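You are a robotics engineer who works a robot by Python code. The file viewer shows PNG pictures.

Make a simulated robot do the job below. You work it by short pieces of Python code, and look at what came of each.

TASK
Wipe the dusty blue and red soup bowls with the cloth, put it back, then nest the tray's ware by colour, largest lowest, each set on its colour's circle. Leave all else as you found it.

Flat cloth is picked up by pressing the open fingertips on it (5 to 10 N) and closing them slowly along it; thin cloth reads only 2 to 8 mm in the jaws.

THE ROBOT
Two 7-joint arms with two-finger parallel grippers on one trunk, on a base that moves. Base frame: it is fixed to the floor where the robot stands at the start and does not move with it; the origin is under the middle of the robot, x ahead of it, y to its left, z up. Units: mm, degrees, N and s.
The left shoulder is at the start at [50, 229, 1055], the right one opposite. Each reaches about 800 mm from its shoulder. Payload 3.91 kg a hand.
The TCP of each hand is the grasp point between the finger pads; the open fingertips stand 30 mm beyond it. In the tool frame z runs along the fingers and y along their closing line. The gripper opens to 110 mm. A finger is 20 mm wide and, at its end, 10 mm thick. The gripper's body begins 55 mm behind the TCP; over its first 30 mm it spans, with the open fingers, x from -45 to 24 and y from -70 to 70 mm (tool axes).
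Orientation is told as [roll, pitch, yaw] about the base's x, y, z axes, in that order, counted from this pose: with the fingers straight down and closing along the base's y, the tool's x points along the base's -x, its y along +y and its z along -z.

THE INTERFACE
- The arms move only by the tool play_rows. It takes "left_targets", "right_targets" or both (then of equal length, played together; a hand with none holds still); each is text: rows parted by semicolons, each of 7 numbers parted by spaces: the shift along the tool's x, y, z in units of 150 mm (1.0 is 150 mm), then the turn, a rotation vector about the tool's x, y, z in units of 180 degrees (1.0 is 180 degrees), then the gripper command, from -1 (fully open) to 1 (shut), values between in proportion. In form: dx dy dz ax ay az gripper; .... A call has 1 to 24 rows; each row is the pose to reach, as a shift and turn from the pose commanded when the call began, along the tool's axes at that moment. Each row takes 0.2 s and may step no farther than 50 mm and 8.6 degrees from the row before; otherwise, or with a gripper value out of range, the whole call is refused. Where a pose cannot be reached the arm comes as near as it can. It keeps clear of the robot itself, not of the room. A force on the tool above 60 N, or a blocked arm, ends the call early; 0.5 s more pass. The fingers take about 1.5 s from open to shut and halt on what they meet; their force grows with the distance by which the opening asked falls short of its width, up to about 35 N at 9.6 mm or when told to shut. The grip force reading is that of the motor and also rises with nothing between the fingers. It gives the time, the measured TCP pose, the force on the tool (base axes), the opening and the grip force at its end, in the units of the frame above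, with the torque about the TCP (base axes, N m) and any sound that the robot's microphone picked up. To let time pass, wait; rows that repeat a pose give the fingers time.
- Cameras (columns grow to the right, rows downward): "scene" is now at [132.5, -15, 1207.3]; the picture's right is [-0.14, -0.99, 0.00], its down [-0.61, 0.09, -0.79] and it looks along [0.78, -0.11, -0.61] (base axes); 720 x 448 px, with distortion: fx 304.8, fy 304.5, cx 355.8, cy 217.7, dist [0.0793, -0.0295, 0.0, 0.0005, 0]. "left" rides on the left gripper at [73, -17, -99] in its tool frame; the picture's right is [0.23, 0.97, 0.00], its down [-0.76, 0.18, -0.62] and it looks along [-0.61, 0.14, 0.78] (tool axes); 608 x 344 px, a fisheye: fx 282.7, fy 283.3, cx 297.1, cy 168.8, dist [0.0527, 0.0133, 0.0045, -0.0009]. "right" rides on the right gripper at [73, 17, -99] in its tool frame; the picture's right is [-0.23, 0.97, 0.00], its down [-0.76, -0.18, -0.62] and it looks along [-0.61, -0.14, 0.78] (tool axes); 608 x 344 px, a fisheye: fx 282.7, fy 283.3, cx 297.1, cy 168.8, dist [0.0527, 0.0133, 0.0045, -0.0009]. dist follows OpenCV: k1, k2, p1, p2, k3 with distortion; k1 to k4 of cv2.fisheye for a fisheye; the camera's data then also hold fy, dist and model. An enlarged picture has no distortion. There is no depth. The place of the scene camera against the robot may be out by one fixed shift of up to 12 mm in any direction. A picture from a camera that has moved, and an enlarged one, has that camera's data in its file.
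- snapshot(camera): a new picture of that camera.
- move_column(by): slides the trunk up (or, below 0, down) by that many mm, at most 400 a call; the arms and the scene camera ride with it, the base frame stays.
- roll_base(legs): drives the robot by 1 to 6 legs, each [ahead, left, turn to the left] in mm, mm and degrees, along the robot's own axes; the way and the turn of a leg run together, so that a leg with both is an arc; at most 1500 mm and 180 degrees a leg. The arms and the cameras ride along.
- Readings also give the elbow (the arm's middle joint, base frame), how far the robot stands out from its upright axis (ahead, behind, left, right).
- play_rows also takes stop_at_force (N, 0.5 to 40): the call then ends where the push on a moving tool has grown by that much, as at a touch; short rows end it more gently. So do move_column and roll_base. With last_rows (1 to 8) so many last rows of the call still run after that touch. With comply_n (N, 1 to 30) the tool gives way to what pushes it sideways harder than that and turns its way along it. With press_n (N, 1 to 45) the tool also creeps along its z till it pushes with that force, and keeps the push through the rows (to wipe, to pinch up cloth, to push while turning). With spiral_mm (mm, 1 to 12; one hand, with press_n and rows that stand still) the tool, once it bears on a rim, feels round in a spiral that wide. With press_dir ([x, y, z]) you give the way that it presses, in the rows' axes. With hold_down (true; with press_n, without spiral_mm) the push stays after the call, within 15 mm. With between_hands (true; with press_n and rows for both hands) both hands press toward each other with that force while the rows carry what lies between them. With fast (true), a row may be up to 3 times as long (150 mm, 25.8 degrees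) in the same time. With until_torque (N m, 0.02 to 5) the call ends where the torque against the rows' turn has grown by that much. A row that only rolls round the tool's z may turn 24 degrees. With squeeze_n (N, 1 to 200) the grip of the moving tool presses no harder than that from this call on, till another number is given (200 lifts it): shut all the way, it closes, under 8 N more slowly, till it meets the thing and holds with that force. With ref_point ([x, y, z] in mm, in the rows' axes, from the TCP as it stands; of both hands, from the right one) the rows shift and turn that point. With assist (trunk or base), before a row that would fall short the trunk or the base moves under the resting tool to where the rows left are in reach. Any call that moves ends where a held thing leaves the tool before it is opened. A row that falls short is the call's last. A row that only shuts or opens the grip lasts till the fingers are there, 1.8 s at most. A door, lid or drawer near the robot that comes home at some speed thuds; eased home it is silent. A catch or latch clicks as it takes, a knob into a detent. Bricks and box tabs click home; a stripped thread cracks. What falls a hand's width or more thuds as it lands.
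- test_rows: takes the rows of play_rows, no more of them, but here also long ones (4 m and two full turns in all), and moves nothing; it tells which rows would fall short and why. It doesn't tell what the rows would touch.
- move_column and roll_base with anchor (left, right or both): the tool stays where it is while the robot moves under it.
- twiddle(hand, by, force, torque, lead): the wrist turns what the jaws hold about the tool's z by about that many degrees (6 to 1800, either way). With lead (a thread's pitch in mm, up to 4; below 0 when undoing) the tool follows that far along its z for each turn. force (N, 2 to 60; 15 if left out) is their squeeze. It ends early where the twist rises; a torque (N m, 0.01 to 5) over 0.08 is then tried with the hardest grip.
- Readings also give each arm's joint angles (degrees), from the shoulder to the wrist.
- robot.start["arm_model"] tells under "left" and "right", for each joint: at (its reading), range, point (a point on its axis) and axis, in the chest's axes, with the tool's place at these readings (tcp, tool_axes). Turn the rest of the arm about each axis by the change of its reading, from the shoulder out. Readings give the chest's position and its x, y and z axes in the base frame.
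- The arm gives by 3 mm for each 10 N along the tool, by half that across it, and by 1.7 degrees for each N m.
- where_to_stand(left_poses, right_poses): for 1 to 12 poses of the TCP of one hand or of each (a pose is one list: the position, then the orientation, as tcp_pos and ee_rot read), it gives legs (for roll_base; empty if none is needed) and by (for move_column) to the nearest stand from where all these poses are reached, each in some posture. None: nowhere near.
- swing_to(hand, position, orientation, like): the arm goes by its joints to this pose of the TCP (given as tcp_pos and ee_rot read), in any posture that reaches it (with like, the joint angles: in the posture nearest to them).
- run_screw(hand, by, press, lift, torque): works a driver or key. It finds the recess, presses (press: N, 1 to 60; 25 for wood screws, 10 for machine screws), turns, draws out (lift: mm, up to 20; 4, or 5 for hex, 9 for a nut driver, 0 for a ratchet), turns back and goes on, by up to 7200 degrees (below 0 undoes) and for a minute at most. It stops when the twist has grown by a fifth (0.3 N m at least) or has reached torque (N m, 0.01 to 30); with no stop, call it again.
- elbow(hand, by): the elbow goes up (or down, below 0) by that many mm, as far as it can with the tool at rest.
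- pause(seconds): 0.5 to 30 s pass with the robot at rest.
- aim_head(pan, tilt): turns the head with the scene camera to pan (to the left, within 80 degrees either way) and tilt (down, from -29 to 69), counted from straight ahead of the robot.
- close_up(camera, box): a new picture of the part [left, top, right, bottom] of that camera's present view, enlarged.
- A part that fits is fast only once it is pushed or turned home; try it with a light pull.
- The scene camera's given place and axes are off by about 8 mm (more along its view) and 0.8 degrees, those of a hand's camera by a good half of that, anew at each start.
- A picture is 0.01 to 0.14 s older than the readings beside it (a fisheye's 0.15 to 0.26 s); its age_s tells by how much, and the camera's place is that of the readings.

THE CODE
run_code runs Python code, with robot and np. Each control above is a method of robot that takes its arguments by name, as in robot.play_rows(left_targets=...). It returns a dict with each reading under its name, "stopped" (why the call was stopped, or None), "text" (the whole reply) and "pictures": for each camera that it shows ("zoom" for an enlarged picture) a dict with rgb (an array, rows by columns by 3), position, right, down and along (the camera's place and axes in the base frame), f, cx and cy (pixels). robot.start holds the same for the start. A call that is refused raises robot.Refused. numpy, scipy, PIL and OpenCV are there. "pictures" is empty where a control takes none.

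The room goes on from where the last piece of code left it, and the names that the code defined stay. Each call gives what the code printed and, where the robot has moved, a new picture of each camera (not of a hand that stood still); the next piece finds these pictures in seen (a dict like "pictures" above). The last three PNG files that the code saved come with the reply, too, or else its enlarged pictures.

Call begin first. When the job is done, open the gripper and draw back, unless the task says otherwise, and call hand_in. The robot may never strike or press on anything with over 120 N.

Request:
begin()

```text
The code runs in /workdir/runs/start0.
time_s: 0.0
left_tcp_pos: [522.0, 119.3, 960.6]
left_ee_rot: [0.0, 0.0, 0.0]
left_force: [0.2, 0.8, 0.7]
left_torque: [0.01, 0.02, -0.05]
left_opening: 109.8
left_grasp_force: 0.0
left_joint angles: [82.6, 21.8, -60.0, 79.8, 77.3, -115.2, 53.3]
left_elbow: [343.2, 329.0, 1024.0]
right_tcp_pos: [376.0, -179.4, 943.0]
right_ee_rot: [-0.1, 0.0, -0.1]
right_force: [0.5, 0.0, 0.4]
right_torque: [0.01, -0.01, 0.01]
right_opening: 110.0
right_grasp_force: 0.0
right_joint angles: [74.6, 44.1, -56.3, 120.2, -88.3, 115.2, -106.8]
right_elbow: [278.6, -430.4, 1000.4]
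trunk travel left (down, up): [-275.0, 228.0]
robot x, y, heading: [3.9, 0.7, -0.0]
stands out: [570.0, 295.0, 402.0, 503.0]
chest position: [0.2, -0.3, 1054.9]
chest axes: [[1.0, 0.0, 0.0], [0.0, 1.0, 0.0], [0.0, 0.0, 1.0]]
head pan, tilt: [-8.3, 37.7]
at 0 s; pictures: scene, right, left
```

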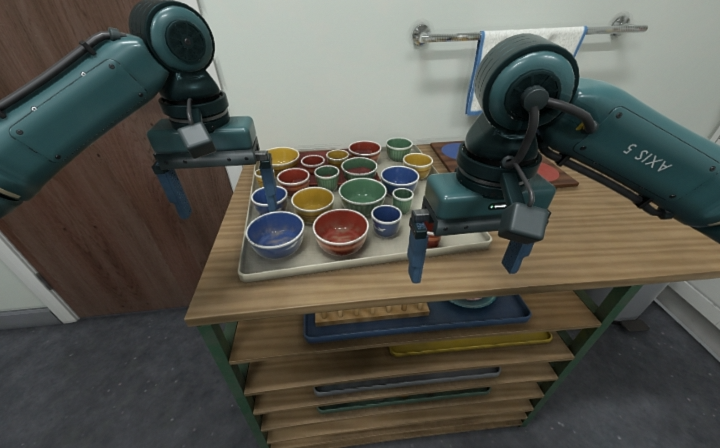

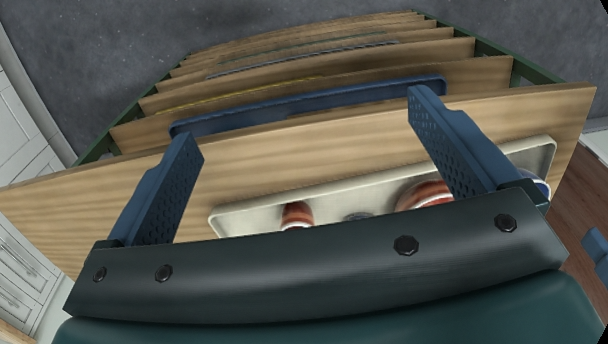

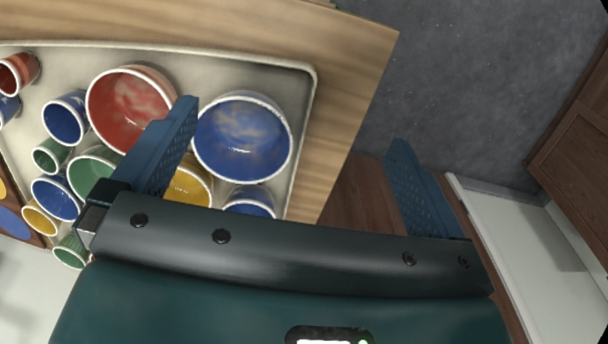

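```python
import numpy as np, cv2, json
from PIL import Image
print(robot.start.keys())
for k,v in robot.start.items():
    if k not in ('pictures','text'): print(k, v)
for k,p in robot.start['pictures'].items():
    print(k, {a:b for a,b in p.items() if a!='rgb'})
r=robot.close_up(camera='scene', box=[220,110,500,290])
print(r['text'])
print({a:b for a,b in r['pictures']['zoom'].items() if a!='rgb'}, r['pictures']['zoom']['rgb'].shape)
r=robot.close_up(camera='scene', box=[400,0,680,200])
```

```text
dict_keys(['stopped', 'text', 'time_s', 'left_tcp_pos', 'left_ee_rot', 'left_force', 'left_torque', 'left_opening', 'left_grasp_force', 'left_joint angles', 'left_elbow', 'right_tcp_pos', 'right_ee_rot', 'right_force', 'right_torque', 'right_opening', 'right_grasp_force', 'right_joint angles', 'right_elbow', 'trunk travel left (down, up)', 'robot x, y, heading', 'stands out', 'chest position', 'chest axes', 'head pan, tilt', 'pictures', 'arm_model'])
stopped None
time_s 0.0
left_tcp_pos [522.0, 119.3, 960.6]
left_ee_rot [0.0, 0.0, 0.0]
left_force [0.2, 0.8, 0.7]
left_torque [0.01, 0.02, -0.05]
left_opening 109.8
left_grasp_force 0.0
left_joint angles [82.6, 21.8, -60.0, 79.8, 77.3, -115.2, 53.3]
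left_elbow [343.2, 329.0, 1024.0]
right_tcp_pos [376.0, -179.4, 943.0]
right_ee_rot [-0.1, 0.0, -0.1]
right_force [0.5, 0.0, 0.4]
right_torque [0.01, -0.01, 0.01]
right_opening 110.0
right_grasp_force 0.0
right_joint angles [74.6, 44.1, -56.3, 120.2, -88.3, 115.2, -106.8]
right_elbow [278.6, -430.4, 1000.4]
trunk travel left (down, up) [-275.0, 228.0]
robot x, y, heading [3.9, 0.7, -0.0]
stands out [570.0, 295.0, 402.0, 503.0]
chest position [0.2, -0.3, 1054.9]
chest axes [[1.0, 0.0, 0.0], [0.0, 1.0, 0.0], [0.0, 0.0, 1.0]]
head pan, tilt [-8.3, 37.7]
arm_model {'left': {'at': [82.57, 21.76, -60.04, 79.76, 77.32, -115.17, 53.33], 'range': [[-66.0, 170.0], [-23.0, 147.0], [-147.0, 147.0], [2.0, 144.0], [-164.0, 164.0], [-115.0, 115.0], [-172.0, 172.0]], 'point': [[50.0, 164.6, 0.0], [50.0, 229.0, 0.0], [135.6, 263.5, -11.2], [343.2, 327.8, -28.1], [411.8, 268.3, 8.7], [522.1, 120.2, 95.4], [522.1, 120.2, 40.4]], 'axis': [[0.0, -1.0, 0.0], [0.1292, 0.0, 0.9916], [-0.9209, -0.3708, 0.12], [0.0717, -0.4638, -0.883], [-0.5406, 0.7259, -0.4252], [-0.802, -0.5973, 0.0], [0.0001, 0.0, 1.0]], 'slides': [False, False, False, False, False, False, False], 'tcp': [522.1, 120.2, -94.6], 'tool_axes': [[-1.0, -0.0001, 0.0001], [-0.0001, 1.0, 0.0], [-0.0001, 0.0, -1.0]]}, 'right': {'at': [74.62, 44.11, -56.32, 120.23, -88.28, 115.16, -106.79], 'range': [[-66.0, 170.0], [-23.0, 147.0], [-147.0, 147.0], [2.0, 144.0], [-164.0, 164.0], [-115.0, 115.0], [-172.0, 172.0]], 'point': [[50.0, -164.6, 0.0], [50.0, -229.0, 0.0], [114.4, -293.7, -17.7], [278.7, -432.8, -51.4], [322.8, -355.7, -10.1], [376.1, -178.9, 76.7], [376.1, -178.9, 21.7]], 'axis': [[0.0, -1.0, 0.0], [-0.2652, 0.0, -0.9642], [0.6922, -0.6961, -0.1904], [-0.1515, -0.3982, 0.9047], [0.2611, 0.8666, 0.4251], [-0.9575, 0.2886, -0.0002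], [0.0001, -0.0001, -1.0]], 'slides': [False, False, False, False, False, False, False], 'tcp': [376.1, -178.9, -113.3], 'tool_axes': [[-1.0, -0.0002, -0.0001], [-0.0002, 1.0, -0.0001], [0.0001, -0.0001, -1.0]]}}
scene {'position': array([ 132.5,  -15. , 1207.3]), 'right': array([-0.1444, -0.9895,  0.    ]), 'down': array([-0.6051,  0.0883, -0.7912]), 'along': array([ 0.7829, -0.1143, -0.6115]), 'f': 304.8, 'cx': 355.8, 'cy': 217.7, 'fy': 304.5, 'dist': array([ 0.0793, -0.0295,  0.    ,  0.0005,  0.    ]), 'model': 'radial', 'age_s': 0.041}
right {'position': array([ 302.1, -160.5, 1038.4]), 'right': array([2.258e-01, 9.742e-01, 3.000e-04]), 'down': array([ 0.7616, -0.1768,  0.6235]), 'along': array([ 0.6074, -0.1405, -0.7819]), 'f': 282.7, 'cx': 297.1, 'cy': 168.8, 'fy': 283.3, 'dist': array([ 0.0527,  0.0133,  0.0045, -0.0009]), 'model': 'fisheye', 'age_s': 0.219}
left {'position': array([ 448.2,  102.8, 1059.8]), 'right': array([-2.269e-01,  9.739e-01,  4.000e-04]), 'down': array([0.7622, 0.1773, 0.6226]), 'along': array([ 0.6062,  0.1415, -0.7826]), 'f': 282.7, 'cx': 297.1, 'cy': 168.8, 'fy': 283.3, 'dist': array([ 0.0527,  0.0133,  0.0045, -0.0009]), 'model': 'fisheye', 'age_s': 0.207}
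2.52 times; it has an f, cx and cy of its own
{'position': array([ 132.5,  -15. , 1207.3]), 'right': array([-0.1444, -0.9895,  0.    ]), 'down': array([-0.6051,  0.0883, -0.7912]), 'along': array([ 0.7829, -0.1143, -0.6115]), 'f': 767.0, 'cx': 350.0, 'cy': 268.6, 'age_s': 0.041} (450, 720, 3)
at 0 s; pictures: 002_zoom.png, 003_zoom.png
```

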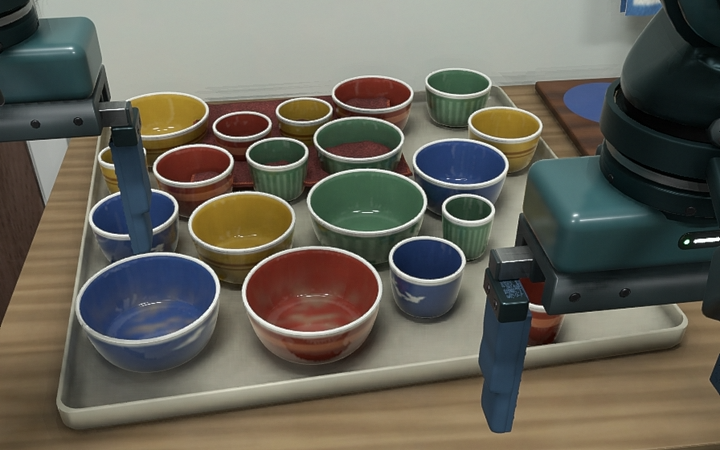

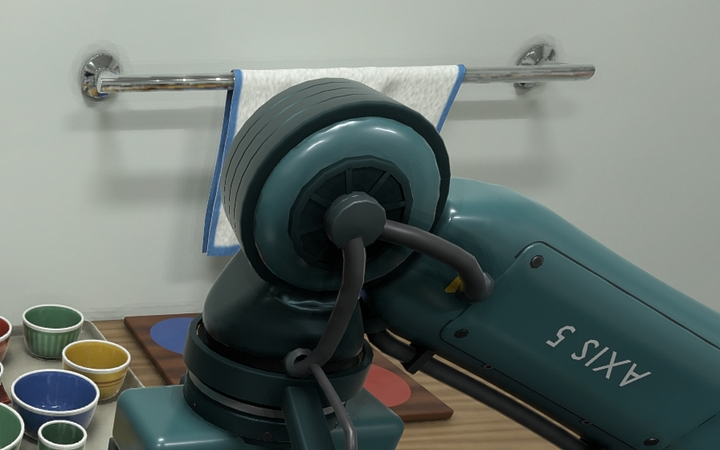

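```python
from scipy.spatial.transform import Rotation as Rot
R0=np.diag([-1.,1,-1])
S={}   # last state
def upd(r):
    for k,v in r.items():
        if k not in('pictures','text'): S[k]=v
    return r
upd(robot.start)
GR={'left':-1.0,'right':-1.0}
def rpy2R(e): return Rot.from_euler('xyz',e,degrees=True).as_matrix()@R0
def R2rpy(R): return Rot.from_matrix(R@R0.T).as_euler('xyz',degrees=True)
def pose(h): return np.array(S[h+'_tcp_pos'],float), rpy2R(S[h+'_ee_rot'])
def op2g(w): return float(np.clip(1-2*w/110.,-1,1))
def rowtxt(p0,Rr0,p,R,g):
    d=Rr0.T@(np.array(p)-p0)/150.
    a=Rot.from_matrix(Rr0.T@R).as_rotvec()/np.pi
    return ' '.join('%.5f'%x for x in list(d)+list(a)+[g])
def interp(p0,Ra,p1,Rb,step=40,astep=7.5,nmin=1):
    rv=Rot.from_matrix(Ra.T@Rb).as_rotvec()
    n=max(nmin,int(np.ceil(np.linalg.norm(p1-p0)/step)),int(np.ceil(np.degrees(np.linalg.norm(rv))/astep)))
    return [(p0+(p1-p0)*i/n, Ra@Rot.from_rotvec(rv*i/n).as_matrix()) for i in range(1,n+1)]
def brief(h,r=None):
    s='%s p=%s rot=%s F=%s open=%s gf=%s'%(h,S[h+'_tcp_pos'],S[h+'_ee_rot'],S[h+'_force'],S[h+'_opening'],S[h+'_grasp_force'])
    if r is not None and r.get('stopped'): s+=' STOPPED: '+str(r['stopped'])
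    print(s)
def play(h,poses,gs=None,**kw):
    p0,Ra=pose(h)
    if gs is None: gs=[GR[h]]*len(poses)
    txt='; '.join(rowtxt(p0,Ra,p,R,g) for (p,R),g in zip(poses,gs))
    r=upd(robot.play_rows(**{h+'_targets':txt},**kw))
    GR[h]=gs[-1]
    return r
def move(h,p=None,e=None,g=None,step=40,astep=7.5,quiet=False,**kw):
    p0,Ra=pose(h)
    p1=p0 if p is None else np.array(p,float)
    Rb=Ra if e is None else (rpy2R(e) if np.ndim(e)==1 else e)
    ps=interp(p0,Ra,p1,Rb,step,astep)
    if g is not None: GR[h]=g
    while ps:
        r=play(h,ps[:24],**kw); ps=ps[24:]
        if r['stopped']: break
    if not quiet or r['stopped']: brief(h,r)
    return r
def test(h,p,e):
    p0,Ra=pose(h); Rb=rpy2R(e) if np.ndim(e)==1 else e
    r=robot.test_rows(**{h+'_targets':rowtxt(p0,Ra,np.array(p,float),Rb,GR[h])})
    print(r['text']); return r
test('right',[300,-480,1050],[0,0,0])
test('left',[330,450,1050],[0,0,0])
```

```text
right hand would fall short: row 1 (row 1: joint 1, 6 at its end (1 is at the shoulder); short by 62.0 mm and 0.0 degrees; another posture of the arm reaches the last pose; with assist the robot looks for a place from which the rows are in reach)
every row is in reach
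at 0 s; pictures: scene
```

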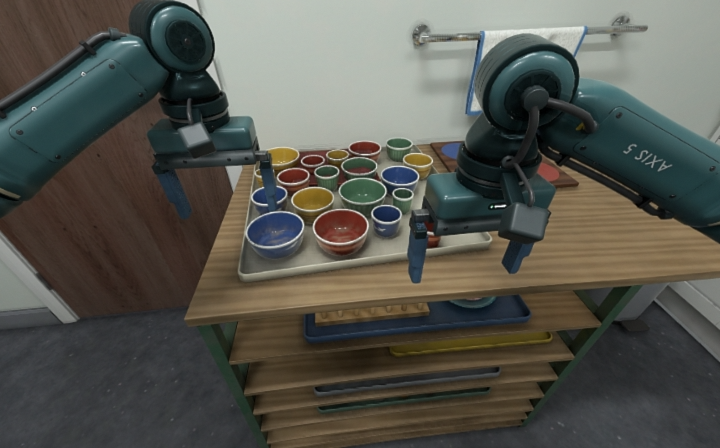

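```python
r=upd(robot.move_column(by=200)); print(r['text'])
test('right',[300,-520,1050],[0,0,0])
test('left',[330,480,1050],[0,0,0])
```

```text
time_s: 3.2
left_tcp_pos: [523.6, 120.8, 1160.2]
left_ee_rot: [0.0, 0.0, 0.0]
left_force: [0.6, 0.0, -0.9]
left_torque: [0.03, 0.04, 0.01]
left_opening: 109.8
left_grasp_force: 0.1
left_joint angles: [82.3, 21.7, -59.8, 79.8, 77.0, -115.3, 53.3]
left_elbow: [343.3, 332.2, 1227.8]
right_tcp_pos: [376.3, -178.8, 1140.4]
right_ee_rot: [-0.1, 0.0, -0.1]
right_force: [-1.2, 0.5, 0.5]
right_torque: [-0.02, 0.0, -0.01]
right_opening: 110.0
right_grasp_force: 0.0
right_joint angles: [74.5, 44.2, -56.4, 120.3, -88.4, 115.0, -106.8]
right_elbow: [276.0, -433.2, 1202.5]
trunk travel left (down, up): [-475.0, 28.0]
robot x, y, heading: [3.9, 0.7, -0.0]
stands out: [570.0, 295.0, 401.0, 503.0]
chest position: [0.9, 1.0, 1255.3]
chest axes: [[1.0, 0.0, -0.0002], [0.0, 1.0, 0.0], [0.0002, 0.0, 1.0]]
head pan, tilt: [-8.3, 37.7]
every row is in reach
every row is in reach
at 3 s; pictures: scene, right, left
```

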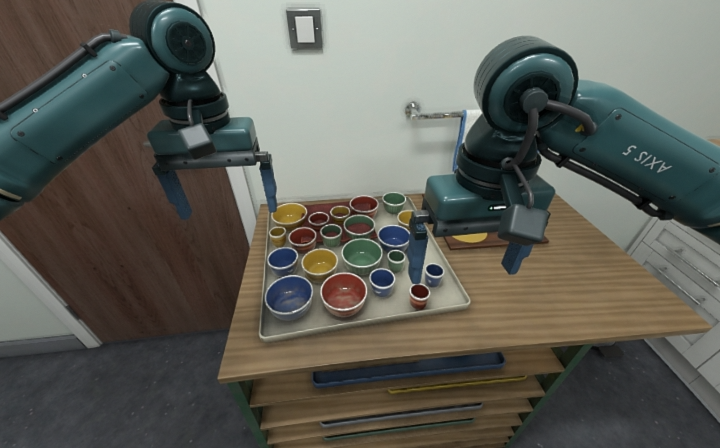

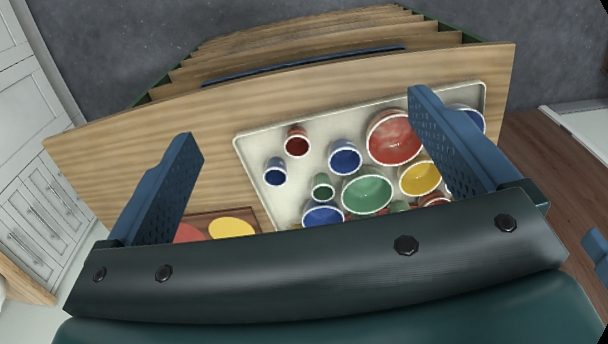

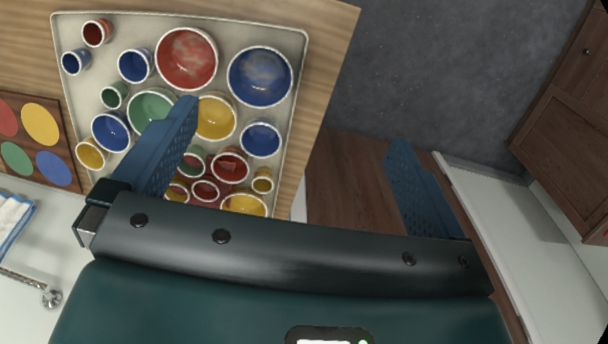

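```python
move('right',[280,-520,1080],[0,0,0])
move('left',[330,480,1080],[0,0,0])
r=robot.snapshot(camera='scene'); P1=r['pictures']['scene']
Z1=robot.close_up(camera='scene', box=[250,180,490,345])['pictures']['zoom']
Z2=robot.close_up(camera='scene', box=[390,80,630,260])['pictures']['zoom']
```

```text
right p=[283.1, -514.7, 1081.2] rot=[0.1, 0.2, -0.4] F=[0.0, 0.6, -0.2] open=110.0 gf=0.1
left p=[328.5, 481.0, 1080.9] rot=[-0.1, -0.1, 0.0] F=[0.2, -0.1, -0.2] open=109.8 gf=0.0
at 9 s; pictures: scene, right, left, 014_zoom.png, 015_zoom.png
```

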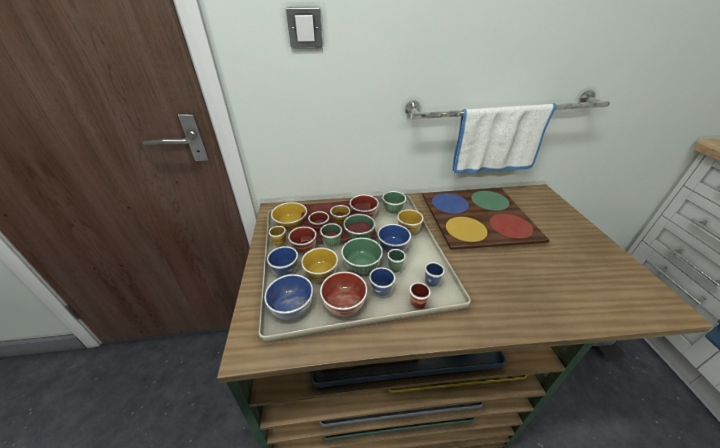

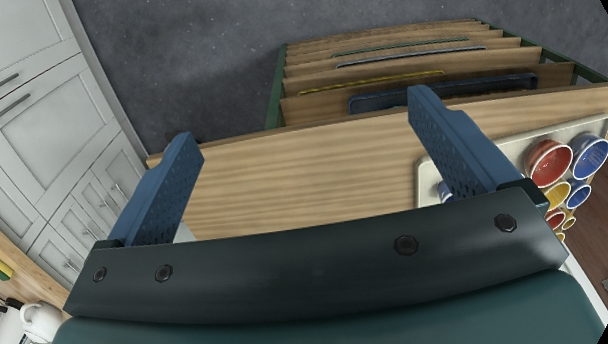

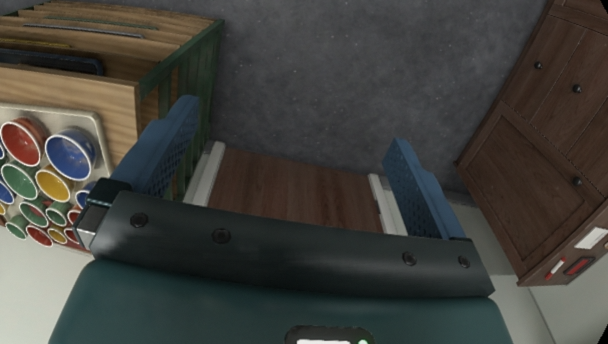

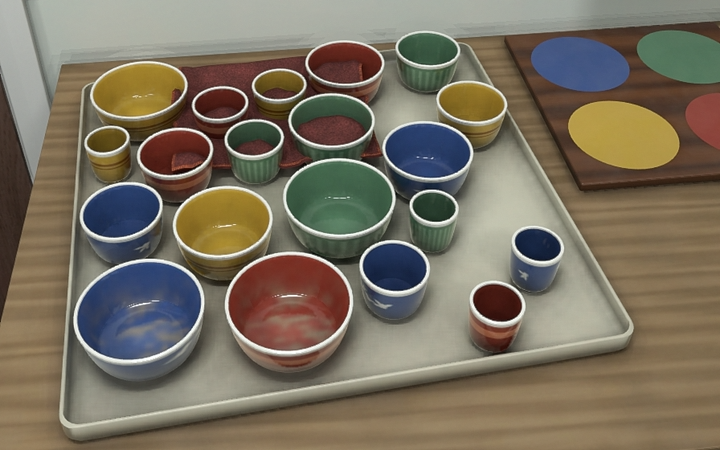

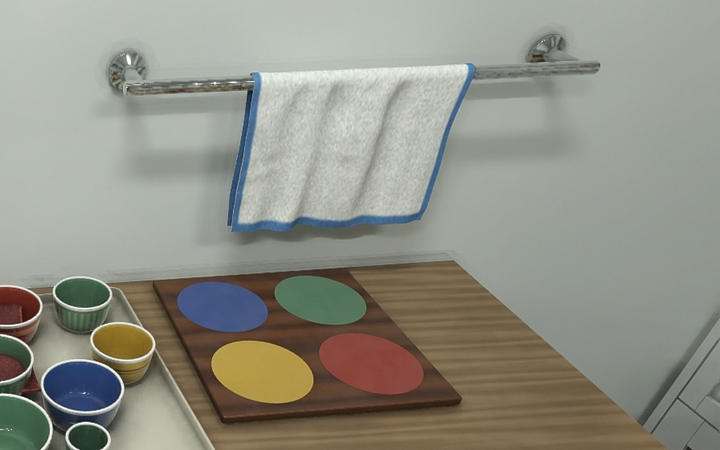

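```python
Z3=robot.close_up(camera='scene', box=[265,185,385,260])['pictures']['zoom']
Z4=robot.close_up(camera='scene', box=[300,185,420,260])['pictures']['zoom']
Z5=robot.close_up(camera='scene', box=[255,255,375,330])['pictures']['zoom']
```

```text
at 9 s; pictures: 017_zoom.png, 018_zoom.png, 019_zoom.png
```

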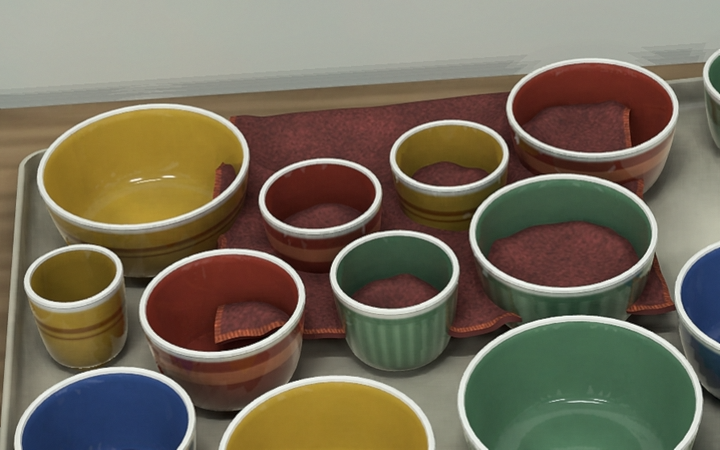

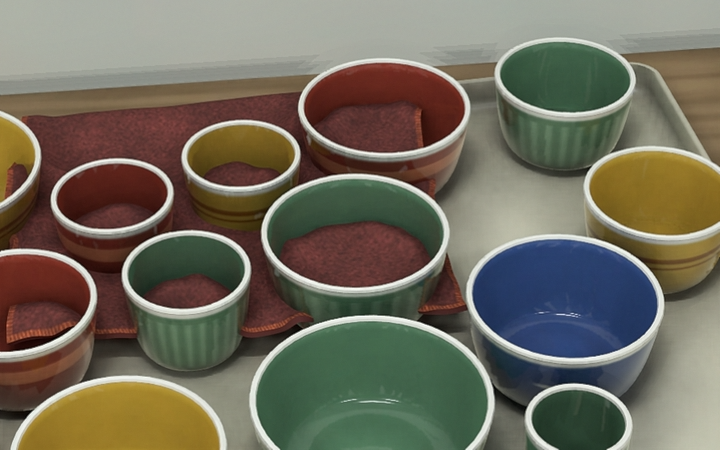

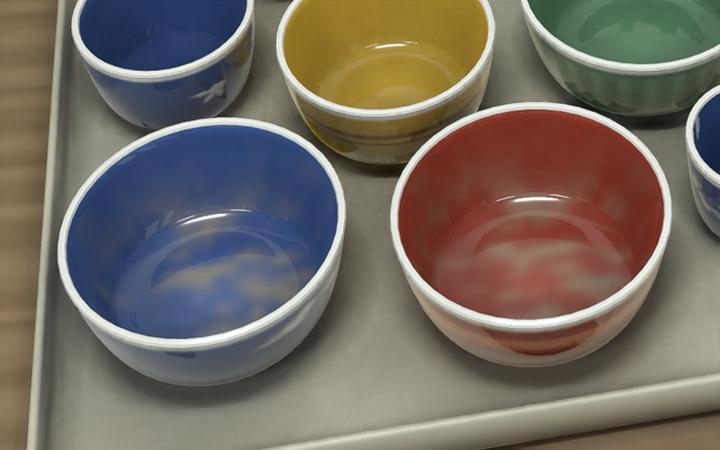

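```python
def ray(P,u,v):
    f=P['f']; fy=P.get('fy',f); m=P.get('model',None)
    K=np.array([[f,0,P['cx']],[0,fy,P['cy']],[0,0,1.]])
    pt=np.array([[[u,v]]],float)
    if m=='fisheye': x,y=cv2.fisheye.undistortPoints(pt,K,np.array(P['dist'],float))[0,0]
    elif m=='radial': x,y=cv2.undistortPoints(pt,K,np.array(P['dist'],float))[0,0]
    else: x,y=(u-P['cx'])/f,(v-P['cy'])/fy
    d=np.array(P['along'])+x*np.array(P['right'])+y*np.array(P['down'])
    return np.array(P['position'],float), d/np.linalg.norm(d)
def onz(P,u,v,z):
    o,d=ray(P,u,v); return o+d*(z-o[2])/d[2]
def proj(P,X):
    X=np.atleast_2d(np.array(X,float))-np.array(P['position'])
    c=np.stack([X@np.array(P['right']),X@np.array(P['down']),X@np.array(P['along'])],1)
    f=P['f']; fy=P.get('fy',f); m=P.get('model',None)
    K=np.array([[f,0,P['cx']],[0,fy,P['cy']],[0,0,1.]])
    if m=='fisheye':
        r=np.hypot(c[:,0],c[:,1])+1e-12; th=np.arctan2(r,c[:,2]); k=P['dist']
        td=th*(1+k[0]*th**2+k[1]*th**4+k[2]*th**6+k[3]*th**8)
        return np.stack([f*td*c[:,0]/r+P['cx'],fy*td*c[:,1]/r+P['cy']],1)
    if m=='radial': return cv2.projectPoints(c[:,None,:],np.zeros(3),np.zeros(3),K,np.array(P['dist'],float))[0][:,0]
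    return np.stack([f*c[:,0]/c[:,2]+P['cx'],fy*c[:,1]/c[:,2]+P['cy']],1)
def tri(*obs):
    A=np.zeros((3,3));b=np.zeros(3);rs=[]
    for P,u,v in obs:
        o,d=ray(P,u,v);M=np.eye(3)-np.outer(d,d);A+=M;b+=M@o;rs.append((o,M))
    X=np.linalg.solve(A,b)
    return X.round(1),[round(float(np.linalg.norm(M@(X-o))),1) for o,M in rs]
np.set_printoptions(suppress=True,precision=2,linewidth=160)
P0=robot.start['pictures']['scene']
print(P1['position'])
print('table FL',tri((P0,185,320),(P1,219,377)))
print('rail L mount',tri((P0,421,35),(P1,412,108)))
print('rail R mount',tri((P0,621,22),(P1,587,97)))
print('rail R end',tri((P0,647,27),(P1,608,103)))
print('towel TL',tri((P0,483,32),(P1,466,110)))
print('towel TR',tri((P0,586,27),(P1,555,105)))
print('towel BL',tri((P0,467,113),(P1,454,171)))
print('tray FL',tri((P0,240,278),(P1,261,338)))
print('board FR',tri((P0,578,184),(P1,549,240)))
r=upd(robot.aim_head(pan=-8,tilt=60))
```

```text
[ 132.5  -15.1 1404.4]
table FL (array([471.6, 215.2, 764. ]), [1.8, 1.8])
rail L mount (array([1094.9, -338.2, 1077.7]), [0.3, 0.3])
rail R mount (array([1038.8, -881.2, 1095. ]), [0.7, 0.7])
rail R end (array([ 995.1, -920.8, 1087.1]), [0.7, 0.7])
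towel TL (array([1014.4, -478. , 1089.4]), [1.6, 1.6])
towel TR (array([ 996.6, -747.2, 1092.2]), [1.1, 1.1])
towel BL (array([1010.3, -483.8,  884.2]), [0.8, 0.8])
tray FL (array([536.1, 137.8, 777.5]), [1.1, 1.1])
board FR (array([ 750.3, -696.5,  770.6]), [0.7, 0.7])
at 10 s; pictures: scene
```

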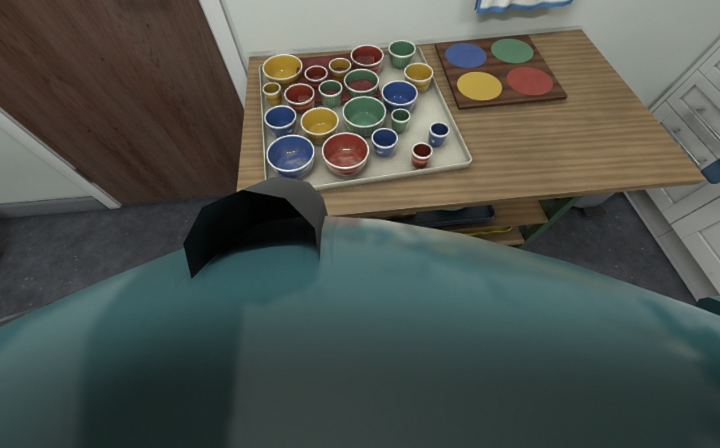

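```python
r=upd(robot.aim_head(pan=-8,tilt=42))
# rim left, right extremes in Z1
rims={'B1':((74,318),(205,312)),'R1':((225,305),(353,302)),'G1':((283,199),(395,198)),'Y1':((90,92),(187,86)),
'B2':((382,152),(473,150)),'R2':((305,64),(385,62)),'G2':((289,120),(375,120)),'Y2':((173,221),(273,218)),
'B3':((80,212),(163,209)),'R3':((137,153),(214,150)),'G3':((395,48),(460,47)),'Y3':((436,100),(507,102)),
'B4':((359,267),(430,269)),'R4':((191,104),(248,103)),'G4':((224,138),(284,137)),'Y4':((252,85),(307,83)),
'B5':((511,244),(564,245)),'R5':((469,302),(525,303)),'G5':((409,206),(459,206)),'Y5':((84,141),(131,139))}
for k,(a,b) in rims.items():
    A=onz(Z1,*a,825);B=onz(Z1,*b,825)
    print(k,((A+B)/2).round(0),round(np.linalg.norm(A-B)))
for k,uv in {'blue':(222,306),'green':(320,300),'yellow':(262,372),'red':(371,364)}.items(): print(k,onz(Z2,*uv,772))
for uv in [(219,377),(711,328),(547,185),(261,203)]: print(onz(P1,*uv,762))
r=robot.where_to_stand(left_poses=[[950,50,830,0,0,0]]); print(r['text'])
r=robot.where_to_stand(right_poses=[[950,-250,830,0,0,0]]); print(r['text'])
r=robot.where_to_stand(right_poses=[[950,-500,830,0,0,0]]); print(r['text'])
r=robot.where_to_stand(right_poses=[[850,-500,830,0,0,0]]); print(r['text'])
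```

```text
B1 [605.  73. 825.] 111
R1 [599. -54. 825.] 110
G1 [ 721. -118.  825.] 110
Y1 [932.  82. 825.] 111
B2 [ 778. -221.  825.] 96
R2 [ 949. -162.  825.] 97
G2 [ 844. -130.  825.] 95
Y2 [708.  -3. 825.] 96
B3 [735.  94. 825.] 80
R3 [815.  41. 825.] 80
G3 [ 968. -269.  825.] 81
Y3 [ 855. -292.  825.] 80
B4 [ 625. -153.  825.] 64
R4 [891.  -9. 825.] 64
G4 [826. -42. 825.] 64
Y4 [918. -80. 825.] 64
B5 [ 634. -290.  825.] 49
R5 [ 574. -232.  825.] 48
G5 [ 697. -208.  825.] 49
Y5 [844. 113. 825.] 50
blue [ 978.89 -480.73  772.  ]
green [ 972.85 -626.77  772.  ]
yellow [ 830.99 -474.71  772.  ]
red [ 825.91 -621.37  772.  ]
[473.68 214.54 762.  ]
[ 434.61 -871.04  762.  ]
[1053.35 -899.49  762.  ]
[1091.81  194.43  762.  ]
legs: [[150.0, 0.0, 0.0], [0.0, 0.0, -60.0]]
by: -200.0
legs: [[150.0, -150.0, 0.0], [0.0, 0.0, 60.0]]
by: -200.0
legs: [[150.0, -375.0, 0.0], [0.0, 0.0, 60.0]]
by: -200.0
legs: [[150.0, -300.0, 0.0], [0.0, 0.0, 60.0]]
by: -200.0
at 12 s; pictures: scene
```

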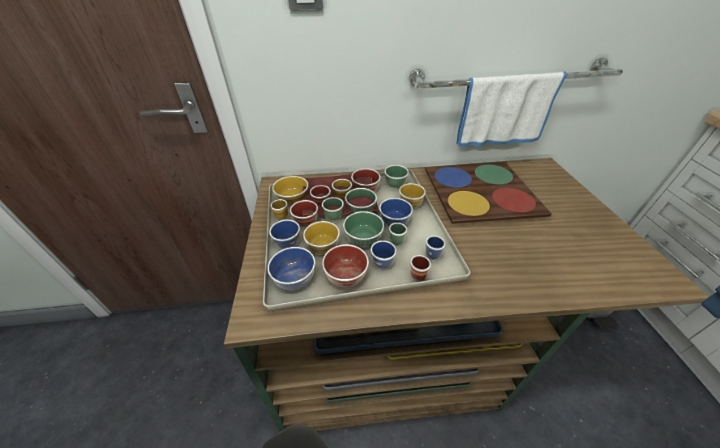

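```python
Z6=robot.close_up(camera='scene', box=[445,60,585,155])['pictures']['zoom']
r=upd(robot.aim_head(pan=-65,tilt=30)); a=r['pictures'].get('scene') or robot.snapshot(camera='scene')['pictures']['scene']
r=upd(robot.aim_head(pan=65,tilt=30)); b=r['pictures'].get('scene') or robot.snapshot(camera='scene')['pictures']['scene']
Image.fromarray(np.vstack([a['rgb'],b['rgb']])).save('around.png')
Image.fromarray(Z6['rgb']).save('towel.png')
c=P0['rgb'][280:430,280:580]; Image.fromarray(c).resize((900,450),Image.LANCZOS).save('shelves.png')
r=upd(robot.aim_head(pan=-8,tilt=42))
```

```text
at 18 s; pictures: scene, around.png, towel.png, shelves.png
```

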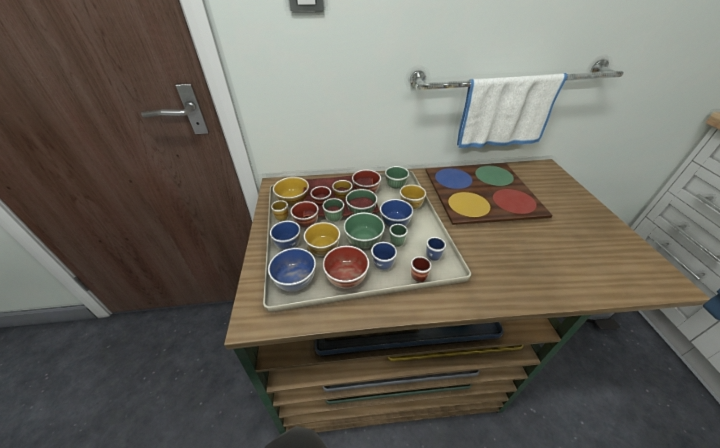

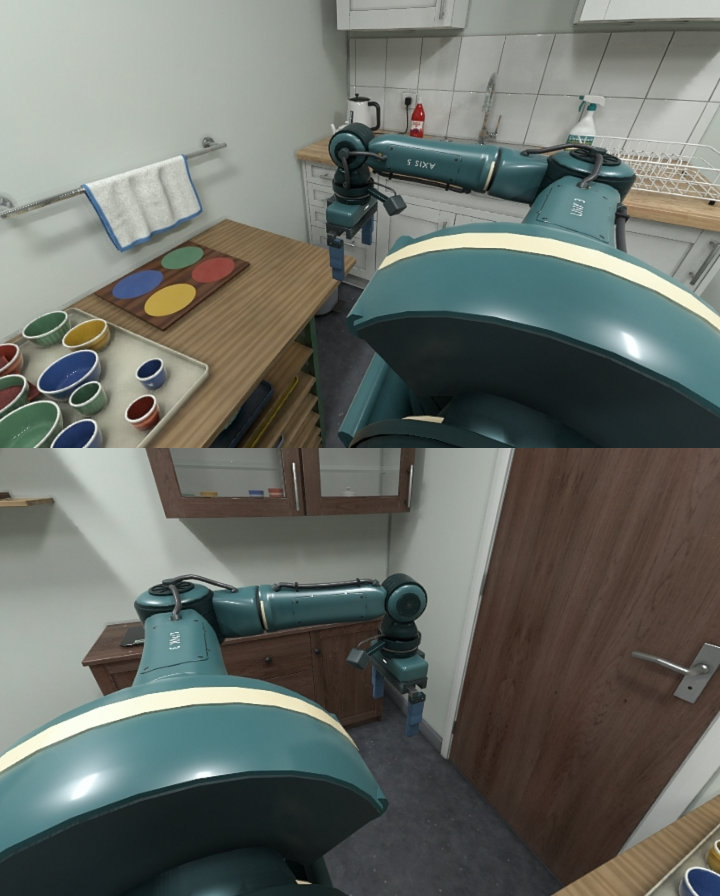

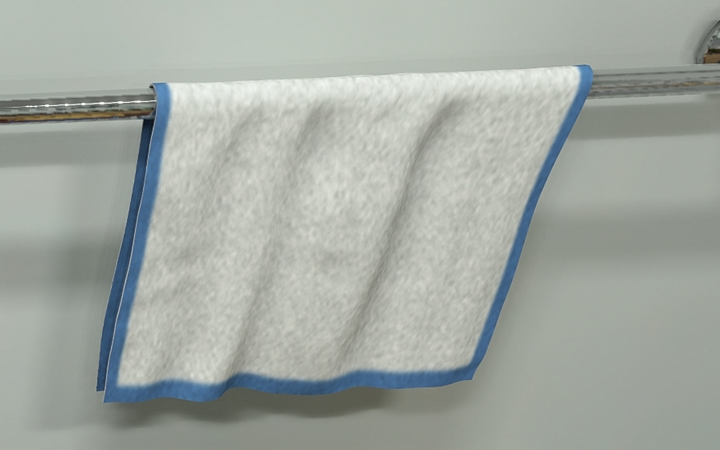

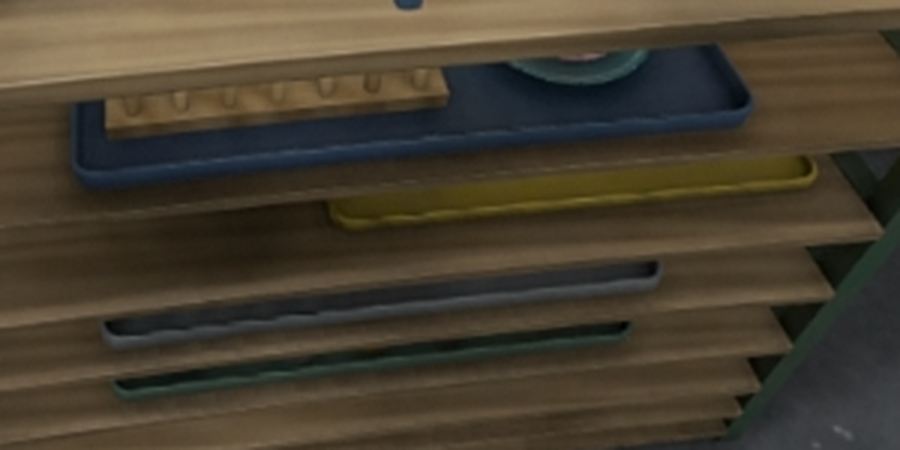

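```python
print(S['stands out'])
r=upd(robot.roll_base(legs=[[110,0,0]])); print(r['text'])
test('left',[760,20,1000],[0,0,0])
test('left',[800,20,980],[0,-10,0])
```

```text
[374.0, 295.0, 595.0, 585.0]
time_s: 19.0
left_tcp_pos: [439.7, 479.8, 1079.5]
left_ee_rot: [0.0, 0.0, 0.0]
left_force: [-0.6, -0.4, -0.3]
left_torque: [0.0, -0.01, 0.0]
left_opening: 109.8
left_grasp_force: 0.1
left_joint angles: [76.2, 96.7, -74.0, 111.5, 92.3, -91.5, 15.1]
left_elbow: [142.6, 541.4, 1262.4]
right_tcp_pos: [392.4, -515.6, 1080.8]
right_ee_rot: [0.1, 0.2, -0.4]
right_force: [-0.1, 0.3, 0.5]
right_torque: [0.0, -0.01, 0.02]
right_opening: 110.0
right_grasp_force: 0.2
right_joint angles: [94.4, 106.1, -89.8, 113.1, -89.3, 94.6, -172.4]
right_elbow: [93.2, -532.8, 1243.8]
trunk travel left (down, up): [-472.0, 31.0]
robot x, y, heading: [110.1, -1.7, -0.1]
stands out: [375.0, 295.0, 595.0, 585.0]
chest position: [110.3, -0.7, 1250.1]
chest axes: [[1.0, 0.0, -0.0008], [0.0, 1.0, 0.0], [0.0008, 0.0, 1.0]]
head pan, tilt: [-7.9, 41.9]
left hand would fall short: row 1 (row 1: the arm is stretched; short by 34.0 mm and 0.0 degrees; no clear posture reaches the last pose from here; it does with the base 100.0 mm ahead and 0.0 to the left; it does with the tool turned by [0.0, -30.0, 0.0] degrees about the base axes; with assist the robot looks for a place from which the rows are in reach)
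left hand would fall short: row 1 (row 1: the arm is stretched; short by 46.0 mm and 1.0 degrees; no clear posture reaches the last pose from here; it does with the base 100.0 mm ahead and 0.0 to the left; with assist the robot looks for a place from which the rows are in reach)
at 19 s; pictures: scene, right, left
```

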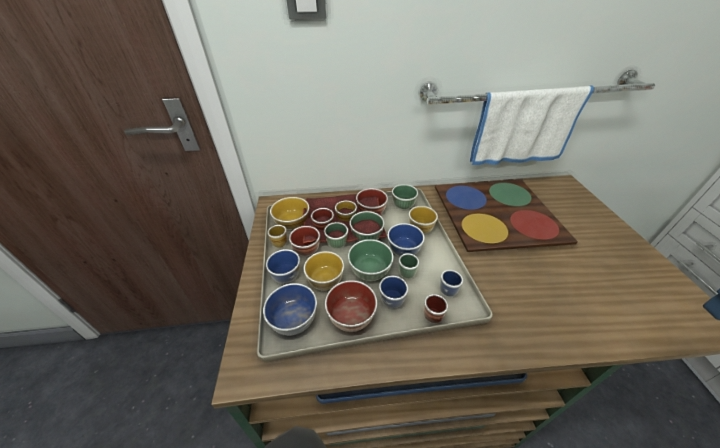

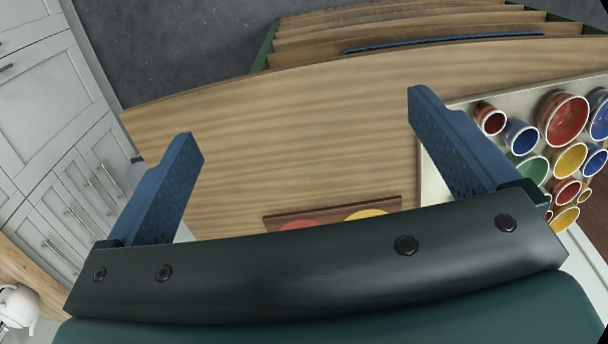

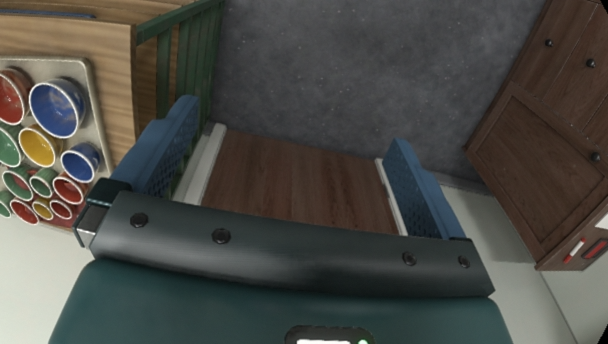

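```python
def zoom(cam,box): return robot.close_up(camera=cam,box=[int(x) for x in box])['pictures']['zoom']
def snap(cam): return robot.snapshot(camera=cam)['pictures'][cam]
ZA=zoom('scene',[255,175,495,340])
move('left',[600,250,1050],[0,-10,0])
move('left',[770,40,980],[0,-20,0])
L1=snap('left')
```

```text
left p=[597.8, 250.4, 1049.5] rot=[-0.1, -9.7, 0.3] F=[0.2, -0.3, 0.7] open=109.8 gf=0.1
left p=[770.4, 38.0, 981.9] rot=[0.3, -20.3, -0.4] F=[-0.6, 0.3, 1.1] open=109.8 gf=0.1
at 23 s; pictures: scene, left, 039_zoom.png
```

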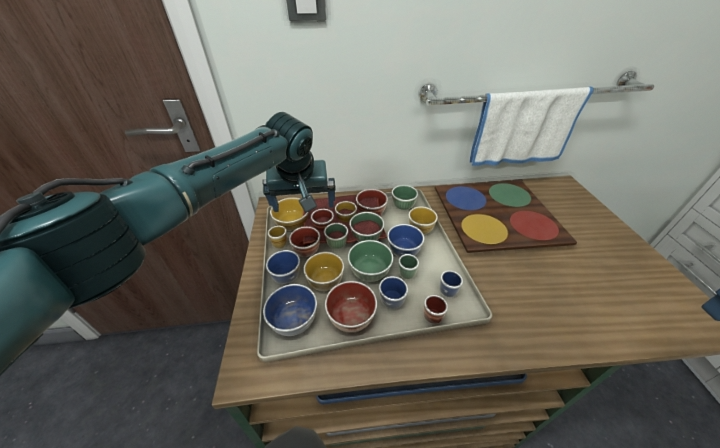

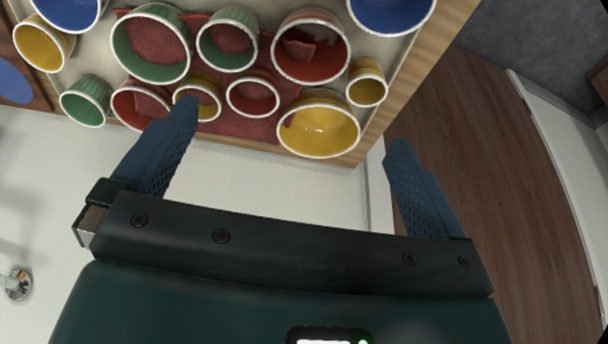

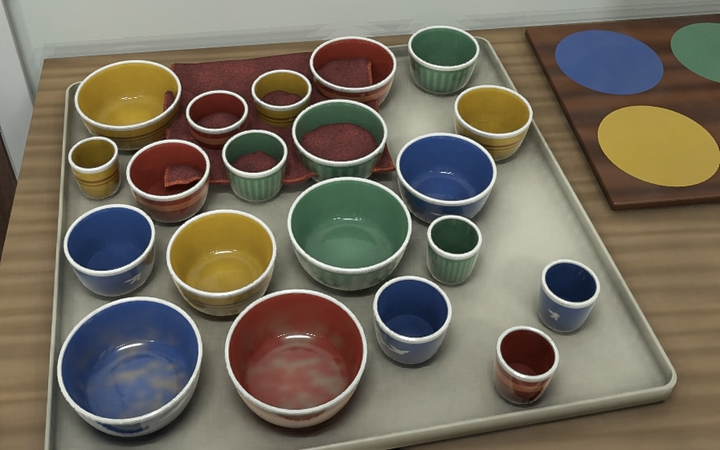

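```python
def up(P): return np.ascontiguousarray(P['rgb'][::-1,::-1])
LZ1=zoom('left',[95,0,295,150]); LZ2=zoom('left',[215,0,415,170])
Image.fromarray(up(LZ1)).save('a.png'); Image.fromarray(up(LZ2)).save('b.png')
```

```text
at 23 s; pictures: a.png, b.png
```

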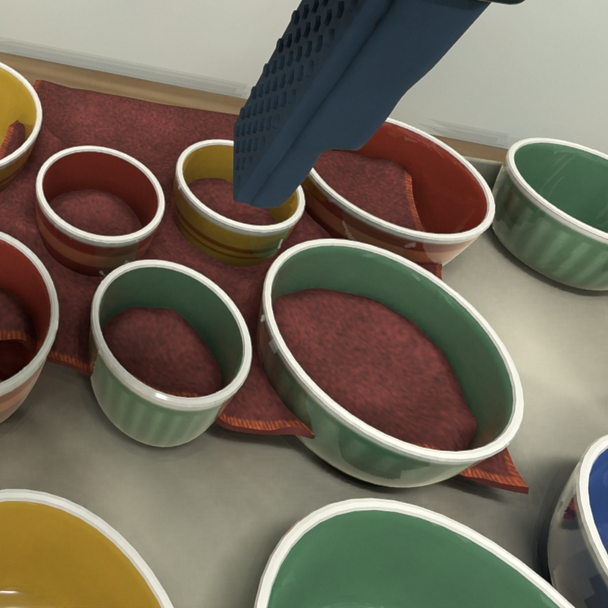

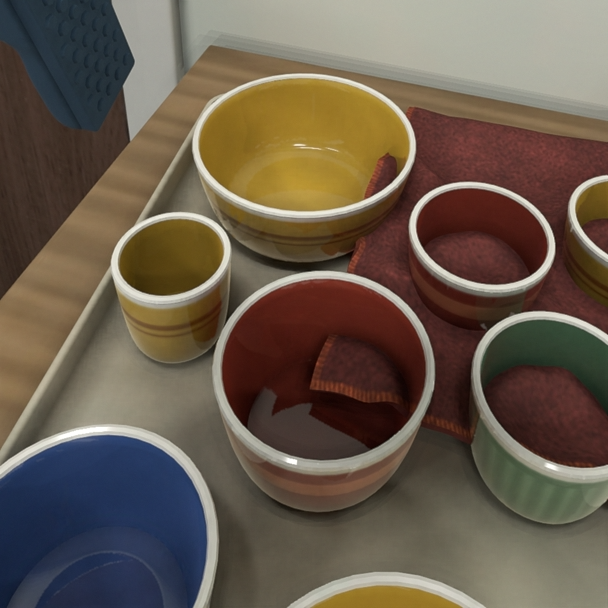

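```python
n=LZ1['rgb'].shape; print(n, LZ2['rgb'].shape)
def ru(P,u,v): return (P,P['rgb'].shape[1]-1-u,P['rgb'].shape[0]-1-v)
print('corner in R3',tri(ru(LZ2,310,388),(Z3,215,342),(ZA,164,188)))
print('front right',tri(ru(LZ1,527,490),(Z3,675,308),(ZA,395,170)))
print('back left',tri(ru(LZ2,411,108),(Z3,231,117),(ZA,174,64)))
print('hem at G2',tri(ru(LZ1,313,436),(Z3,521,320)))
print('hem in Y1',tri(ru(LZ2,389,154),(Z3,222,164)))
print('hem in R2',tri(ru(LZ1,409,174),(Z3,629,107)))
print('hem in R3 wall',tri(ru(LZ2,330,336),(Z3,217,305)))
from scipy.optimize import least_squares
from scipy.ndimage import map_coordinates
def whiteness(P):
    if '_w' not in P:
        a=P['rgb'].astype(float); P['_w']=cv2.GaussianBlur(a.min(2)-0.7*(a.max(2)-a.min(2)),(0,0),0.8)
    return P['_w']
def rimpts(P,c,r,n=72,win=5.0,thr=25):
    W=whiteness(P); th=np.linspace(0,2*np.pi,n,endpoint=False); out=[]
    ds=np.linspace(-win,win,41)
    for t in th:
        X=np.array(c)+np.outer(r+ds,[np.cos(t),np.sin(t),0]); uv=proj(P,X)
        if uv.min()<2 or uv[:,0].max()>W.shape[1]-3 or uv[:,1].max()>W.shape[0]-3: continue
        w=map_coordinates(W,[uv[:,1],uv[:,0]],order=1); i=w.argmax()
        base=max(w[:i+1].min(),w[i:].min())
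        if w[i]-base<thr or w[i]<110: continue
        h=(w[i]+base)/2; a=i;b=i
        while a>0 and w[a]>h:a-=1
        while b<40 and w[b]>h:b+=1
        fa=a+(h-w[a])/(w[a+1]-w[a]+1e-9); fb=b-(h-w[b])/(w[b-1]-w[b]+1e-9)
        m=(fa+fb)/2
        out.append([np.interp(m,np.arange(41),uv[:,0]),np.interp(m,np.arange(41),uv[:,1])])
    return np.array(out)
def rays(P,uv):
    rr=[ray(P,*p) for p in uv]; return rr[0][0],np.array([x[1] for x in rr])
def fitrim(Ps,c,r,fixz=False,fixr=False,wins=(8,5,4),thr=25):
    c=np.array(c,float);x=np.array([*c,r]);N=0;rms=-1
    for win in wins:
        data=[]
        for P in Ps:
            uv=rimpts(P,x[:3],x[3],win=win,thr=thr)
            if len(uv)>5: data.append(rays(P,uv))
        if not data: return x,0,-1
        def res(q):
            o=[]
            for O,D in data:
                X=O+D*((q[2]-O[2])/D[:,2])[:,None]; o.append(np.hypot(X[:,0]-q[0],X[:,1]-q[1])-q[3])
            o.append([(q[2]-c[2])*(100 if fixz else 0),(q[3]-r)*(100 if fixr else 0)])
            return np.concatenate(o)
        s=least_squares(res,x,loss='soft_l1',f_scale=0.5); x=s.x;N=len(s.fun)-2;rms=float(np.median(abs(s.fun)))
    return x,N,rms
OB={}
for k,(a,b) in rims.items():
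    A=onz(Z1,*a,825);B=onz(Z1,*b,825);c=(A+B)/2;r=np.linalg.norm(A-B)/2-2
    x1,N1,e1=fitrim([Z1],c,r,fixz=True); x2,N2,e2=fitrim([ZA],x1[:3],x1[3],fixz=True,wins=(12,6,4))
    OB[k]=x2; print(k,x1,N1,round(e1,2),x2,N2,round(e2,2))
```

```text
(608, 608, 3) (608, 608, 3)
corner in R3 (array([849.5,  54.9, 767.3]), [5.7, 3.8, 3.2])
front right (array([ 845.9, -189.6,  762.4]), [0.3, 1.6, 1.7])
back left (array([990. ,  39.2, 814.1]), [6.8, 3.6, 4.1])
hem at G2 (array([ 847.3, -106.2,  763.2]), [2.1, 2.1])
hem in Y1 (array([995.5,  50.3, 776.6]), [4.8, 4.8])
hem in R2 (array([1035.4, -199.9,  764.1]), [1.5, 1.5])
hem in R3 wall (array([870.3,  53.3, 776.6]), [4.2, 4.2])
B1 [613.52  73.56 825.    54.06] 72 0.07 [614.73  74.57 825.    54.  ] 72 0.09
R1 [603.42 -54.44 825.    54.18] 72 0.09 [604.63 -53.51 825.    54.17] 72 0.09
G1 [ 724.91 -118.09  825.     54.04] 72 0.13 [ 726.12 -117.08  825.     54.09] 72 0.11
Y1 [933.39  82.48 825.    54.08] 72 0.17 [934.68  83.6  825.    54.04] 72 0.14
B2 [ 780.69 -221.61  825.     46.37] 72 0.11 [ 781.98 -220.71  825.     46.37] 72 0.07
R2 [ 952.26 -162.04  825.     46.45] 72 0.19 [ 953.48 -160.96  825.     46.35] 72 0.12
G2 [ 844.77 -129.18  825.     46.03] 72 0.11 [ 846.11 -128.13  825.     46.09] 72 0.11
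Y2 [707.84  -2.65 825.    46.3 ] 72 0.1 [709.    -1.6  825.    46.31] 72 0.11
B3 [735.69  94.14 825.    38.22] 72 0.1 [736.88  95.17 825.    38.22] 72 0.1
R3 [815.1   41.99 825.    38.18] 72 0.05 [816.36  43.09 825.    38.19] 72 0.05
G3 [ 966.64 -268.08  825.     38.63] 72 0.22 [ 968.   -267.02  825.     38.56] 72 0.17
Y3 [ 854.39 -291.08  825.     38.65] 72 0.16 [ 855.83 -290.16  825.     38.67] 72 0.11
B4 [ 627.44 -153.04  825.     30.48] 72 0.1 [ 628.67 -152.19  825.     30.45] 72 0.07
R4 [892.4   -8.91 825.    30.26] 72 0.09 [893.75  -7.8  825.    30.27] 72 0.06
G4 [825.53 -42.03 825.    30.29] 72 0.11 [826.85 -40.95 825.    30.29] 72 0.12
Y4 [918.04 -78.67 825.    30.31] 72 0.08 [919.41 -77.57 825.    30.3 ] 72 0.08
B5 [ 634.59 -290.07  825.     22.87] 72 0.15 [ 635.71 -289.38  825.     22.78] 72 0.11
R5 [ 575.   -232.31  825.     22.77] 72 0.12 [ 576.14 -231.62  825.     22.69] 72 0.06
G5 [ 696.27 -207.14  825.     22.56] 72 0.07 [ 697.49 -206.23  825.     22.6 ] 72 0.07
Y5 [845.16 114.19 825.    22.53] 72 0.14 [846.41 115.28 825.    22.52] 72 0.13
at 23 s; pictures: none, as the robot has not moved
```

```python
VL=[]
def view(h,store=None):
    robot.pause(seconds=0.5)
    P=snap(h); P['hand']=h
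    r=upd(robot.snapshot(camera=h))
    P['tcp']=pose(h)
    if store is not None: store.append(P)
    return P
r=robot.snapshot(camera='left'); print(r.keys())
view('left',VL)
for p,e in [([700,60,980],[0,0,0]),([700,120,970],[0,0,-50]),([680,-60,980],[0,0,40]),([560,-60,960],[0,0,0]),([600,100,950],[0,0,-80])]:
    test('left',p,e)
```

```text
dict_keys(['stopped', 'text', 'taken', 'pictures'])
every row is in reach
every row is in reach
every row is in reach
every row is in reach
every row is in reach
at 24 s; pictures: scene
```

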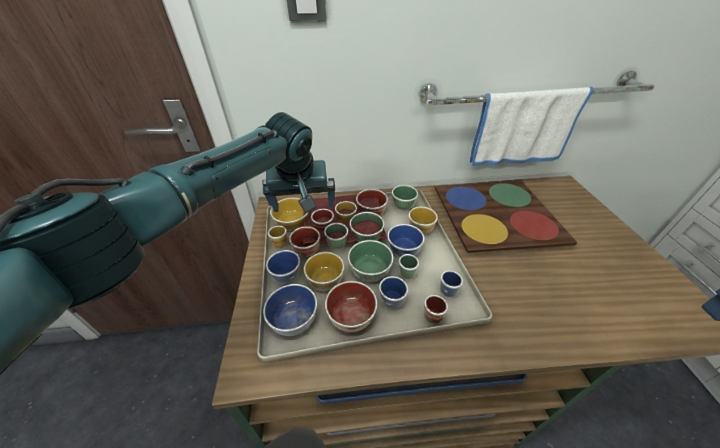

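```python
def view(h,store=None):
    upd(robot.pause(seconds=0.5))
    P=snap(h); P['hand']=h; P['tcp']=pose(h)
    if store is not None: store.append(P)
    return P
VL=[]; view('left',VL)
for p,e in [([710,60,980],[0,0,0]),([720,140,970],[0,0,-50]),([620,80,950],[0,0,-80]),([590,-40,960],[0,0,0]),([660,-80,980],[0,0,40]),([650,-40,1040],[0,10,0])]:
    move('left',p,e); view('left',VL)
def sheet(Ps,name,cols=2,rot=True):
    ims=[up(P) if rot else P['rgb'] for P in Ps]
    while len(ims)%cols: ims.append(ims[0]*0)
    Image.fromarray(np.vstack([np.hstack(ims[i:i+cols]) for i in range(0,len(ims),cols)])).save(name)
sheet(VL[1:],'a.png')
```

```text
left p=[709.3, 60.9, 981.0] rot=[-0.3, 0.2, -0.1] F=[0.1, -0.3, -0.9] open=109.8 gf=0.0
left p=[720.8, 140.1, 971.4] rot=[0.0, 0.1, -50.0] F=[1.0, -0.4, 0.3] open=109.8 gf=0.1
left p=[620.7, 80.5, 947.8] rot=[0.2, 0.0, -80.0] F=[0.0, -0.3, -0.1] open=109.8 gf=0.0
left p=[589.0, -41.5, 960.5] rot=[0.2, -0.1, 0.1] F=[0.5, -0.3, 0.1] open=109.8 gf=0.1
left p=[660.3, -78.0, 978.6] rot=[-0.3, 0.2, 40.3] F=[-0.2, 0.0, -0.1] open=109.8 gf=0.0
left p=[648.5, -40.7, 1042.1] rot=[0.1, 10.1, -0.4] F=[-0.7, 0.2, -0.3] open=109.8 gf=0.0
at 37 s; pictures: scene, left, a.png
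```

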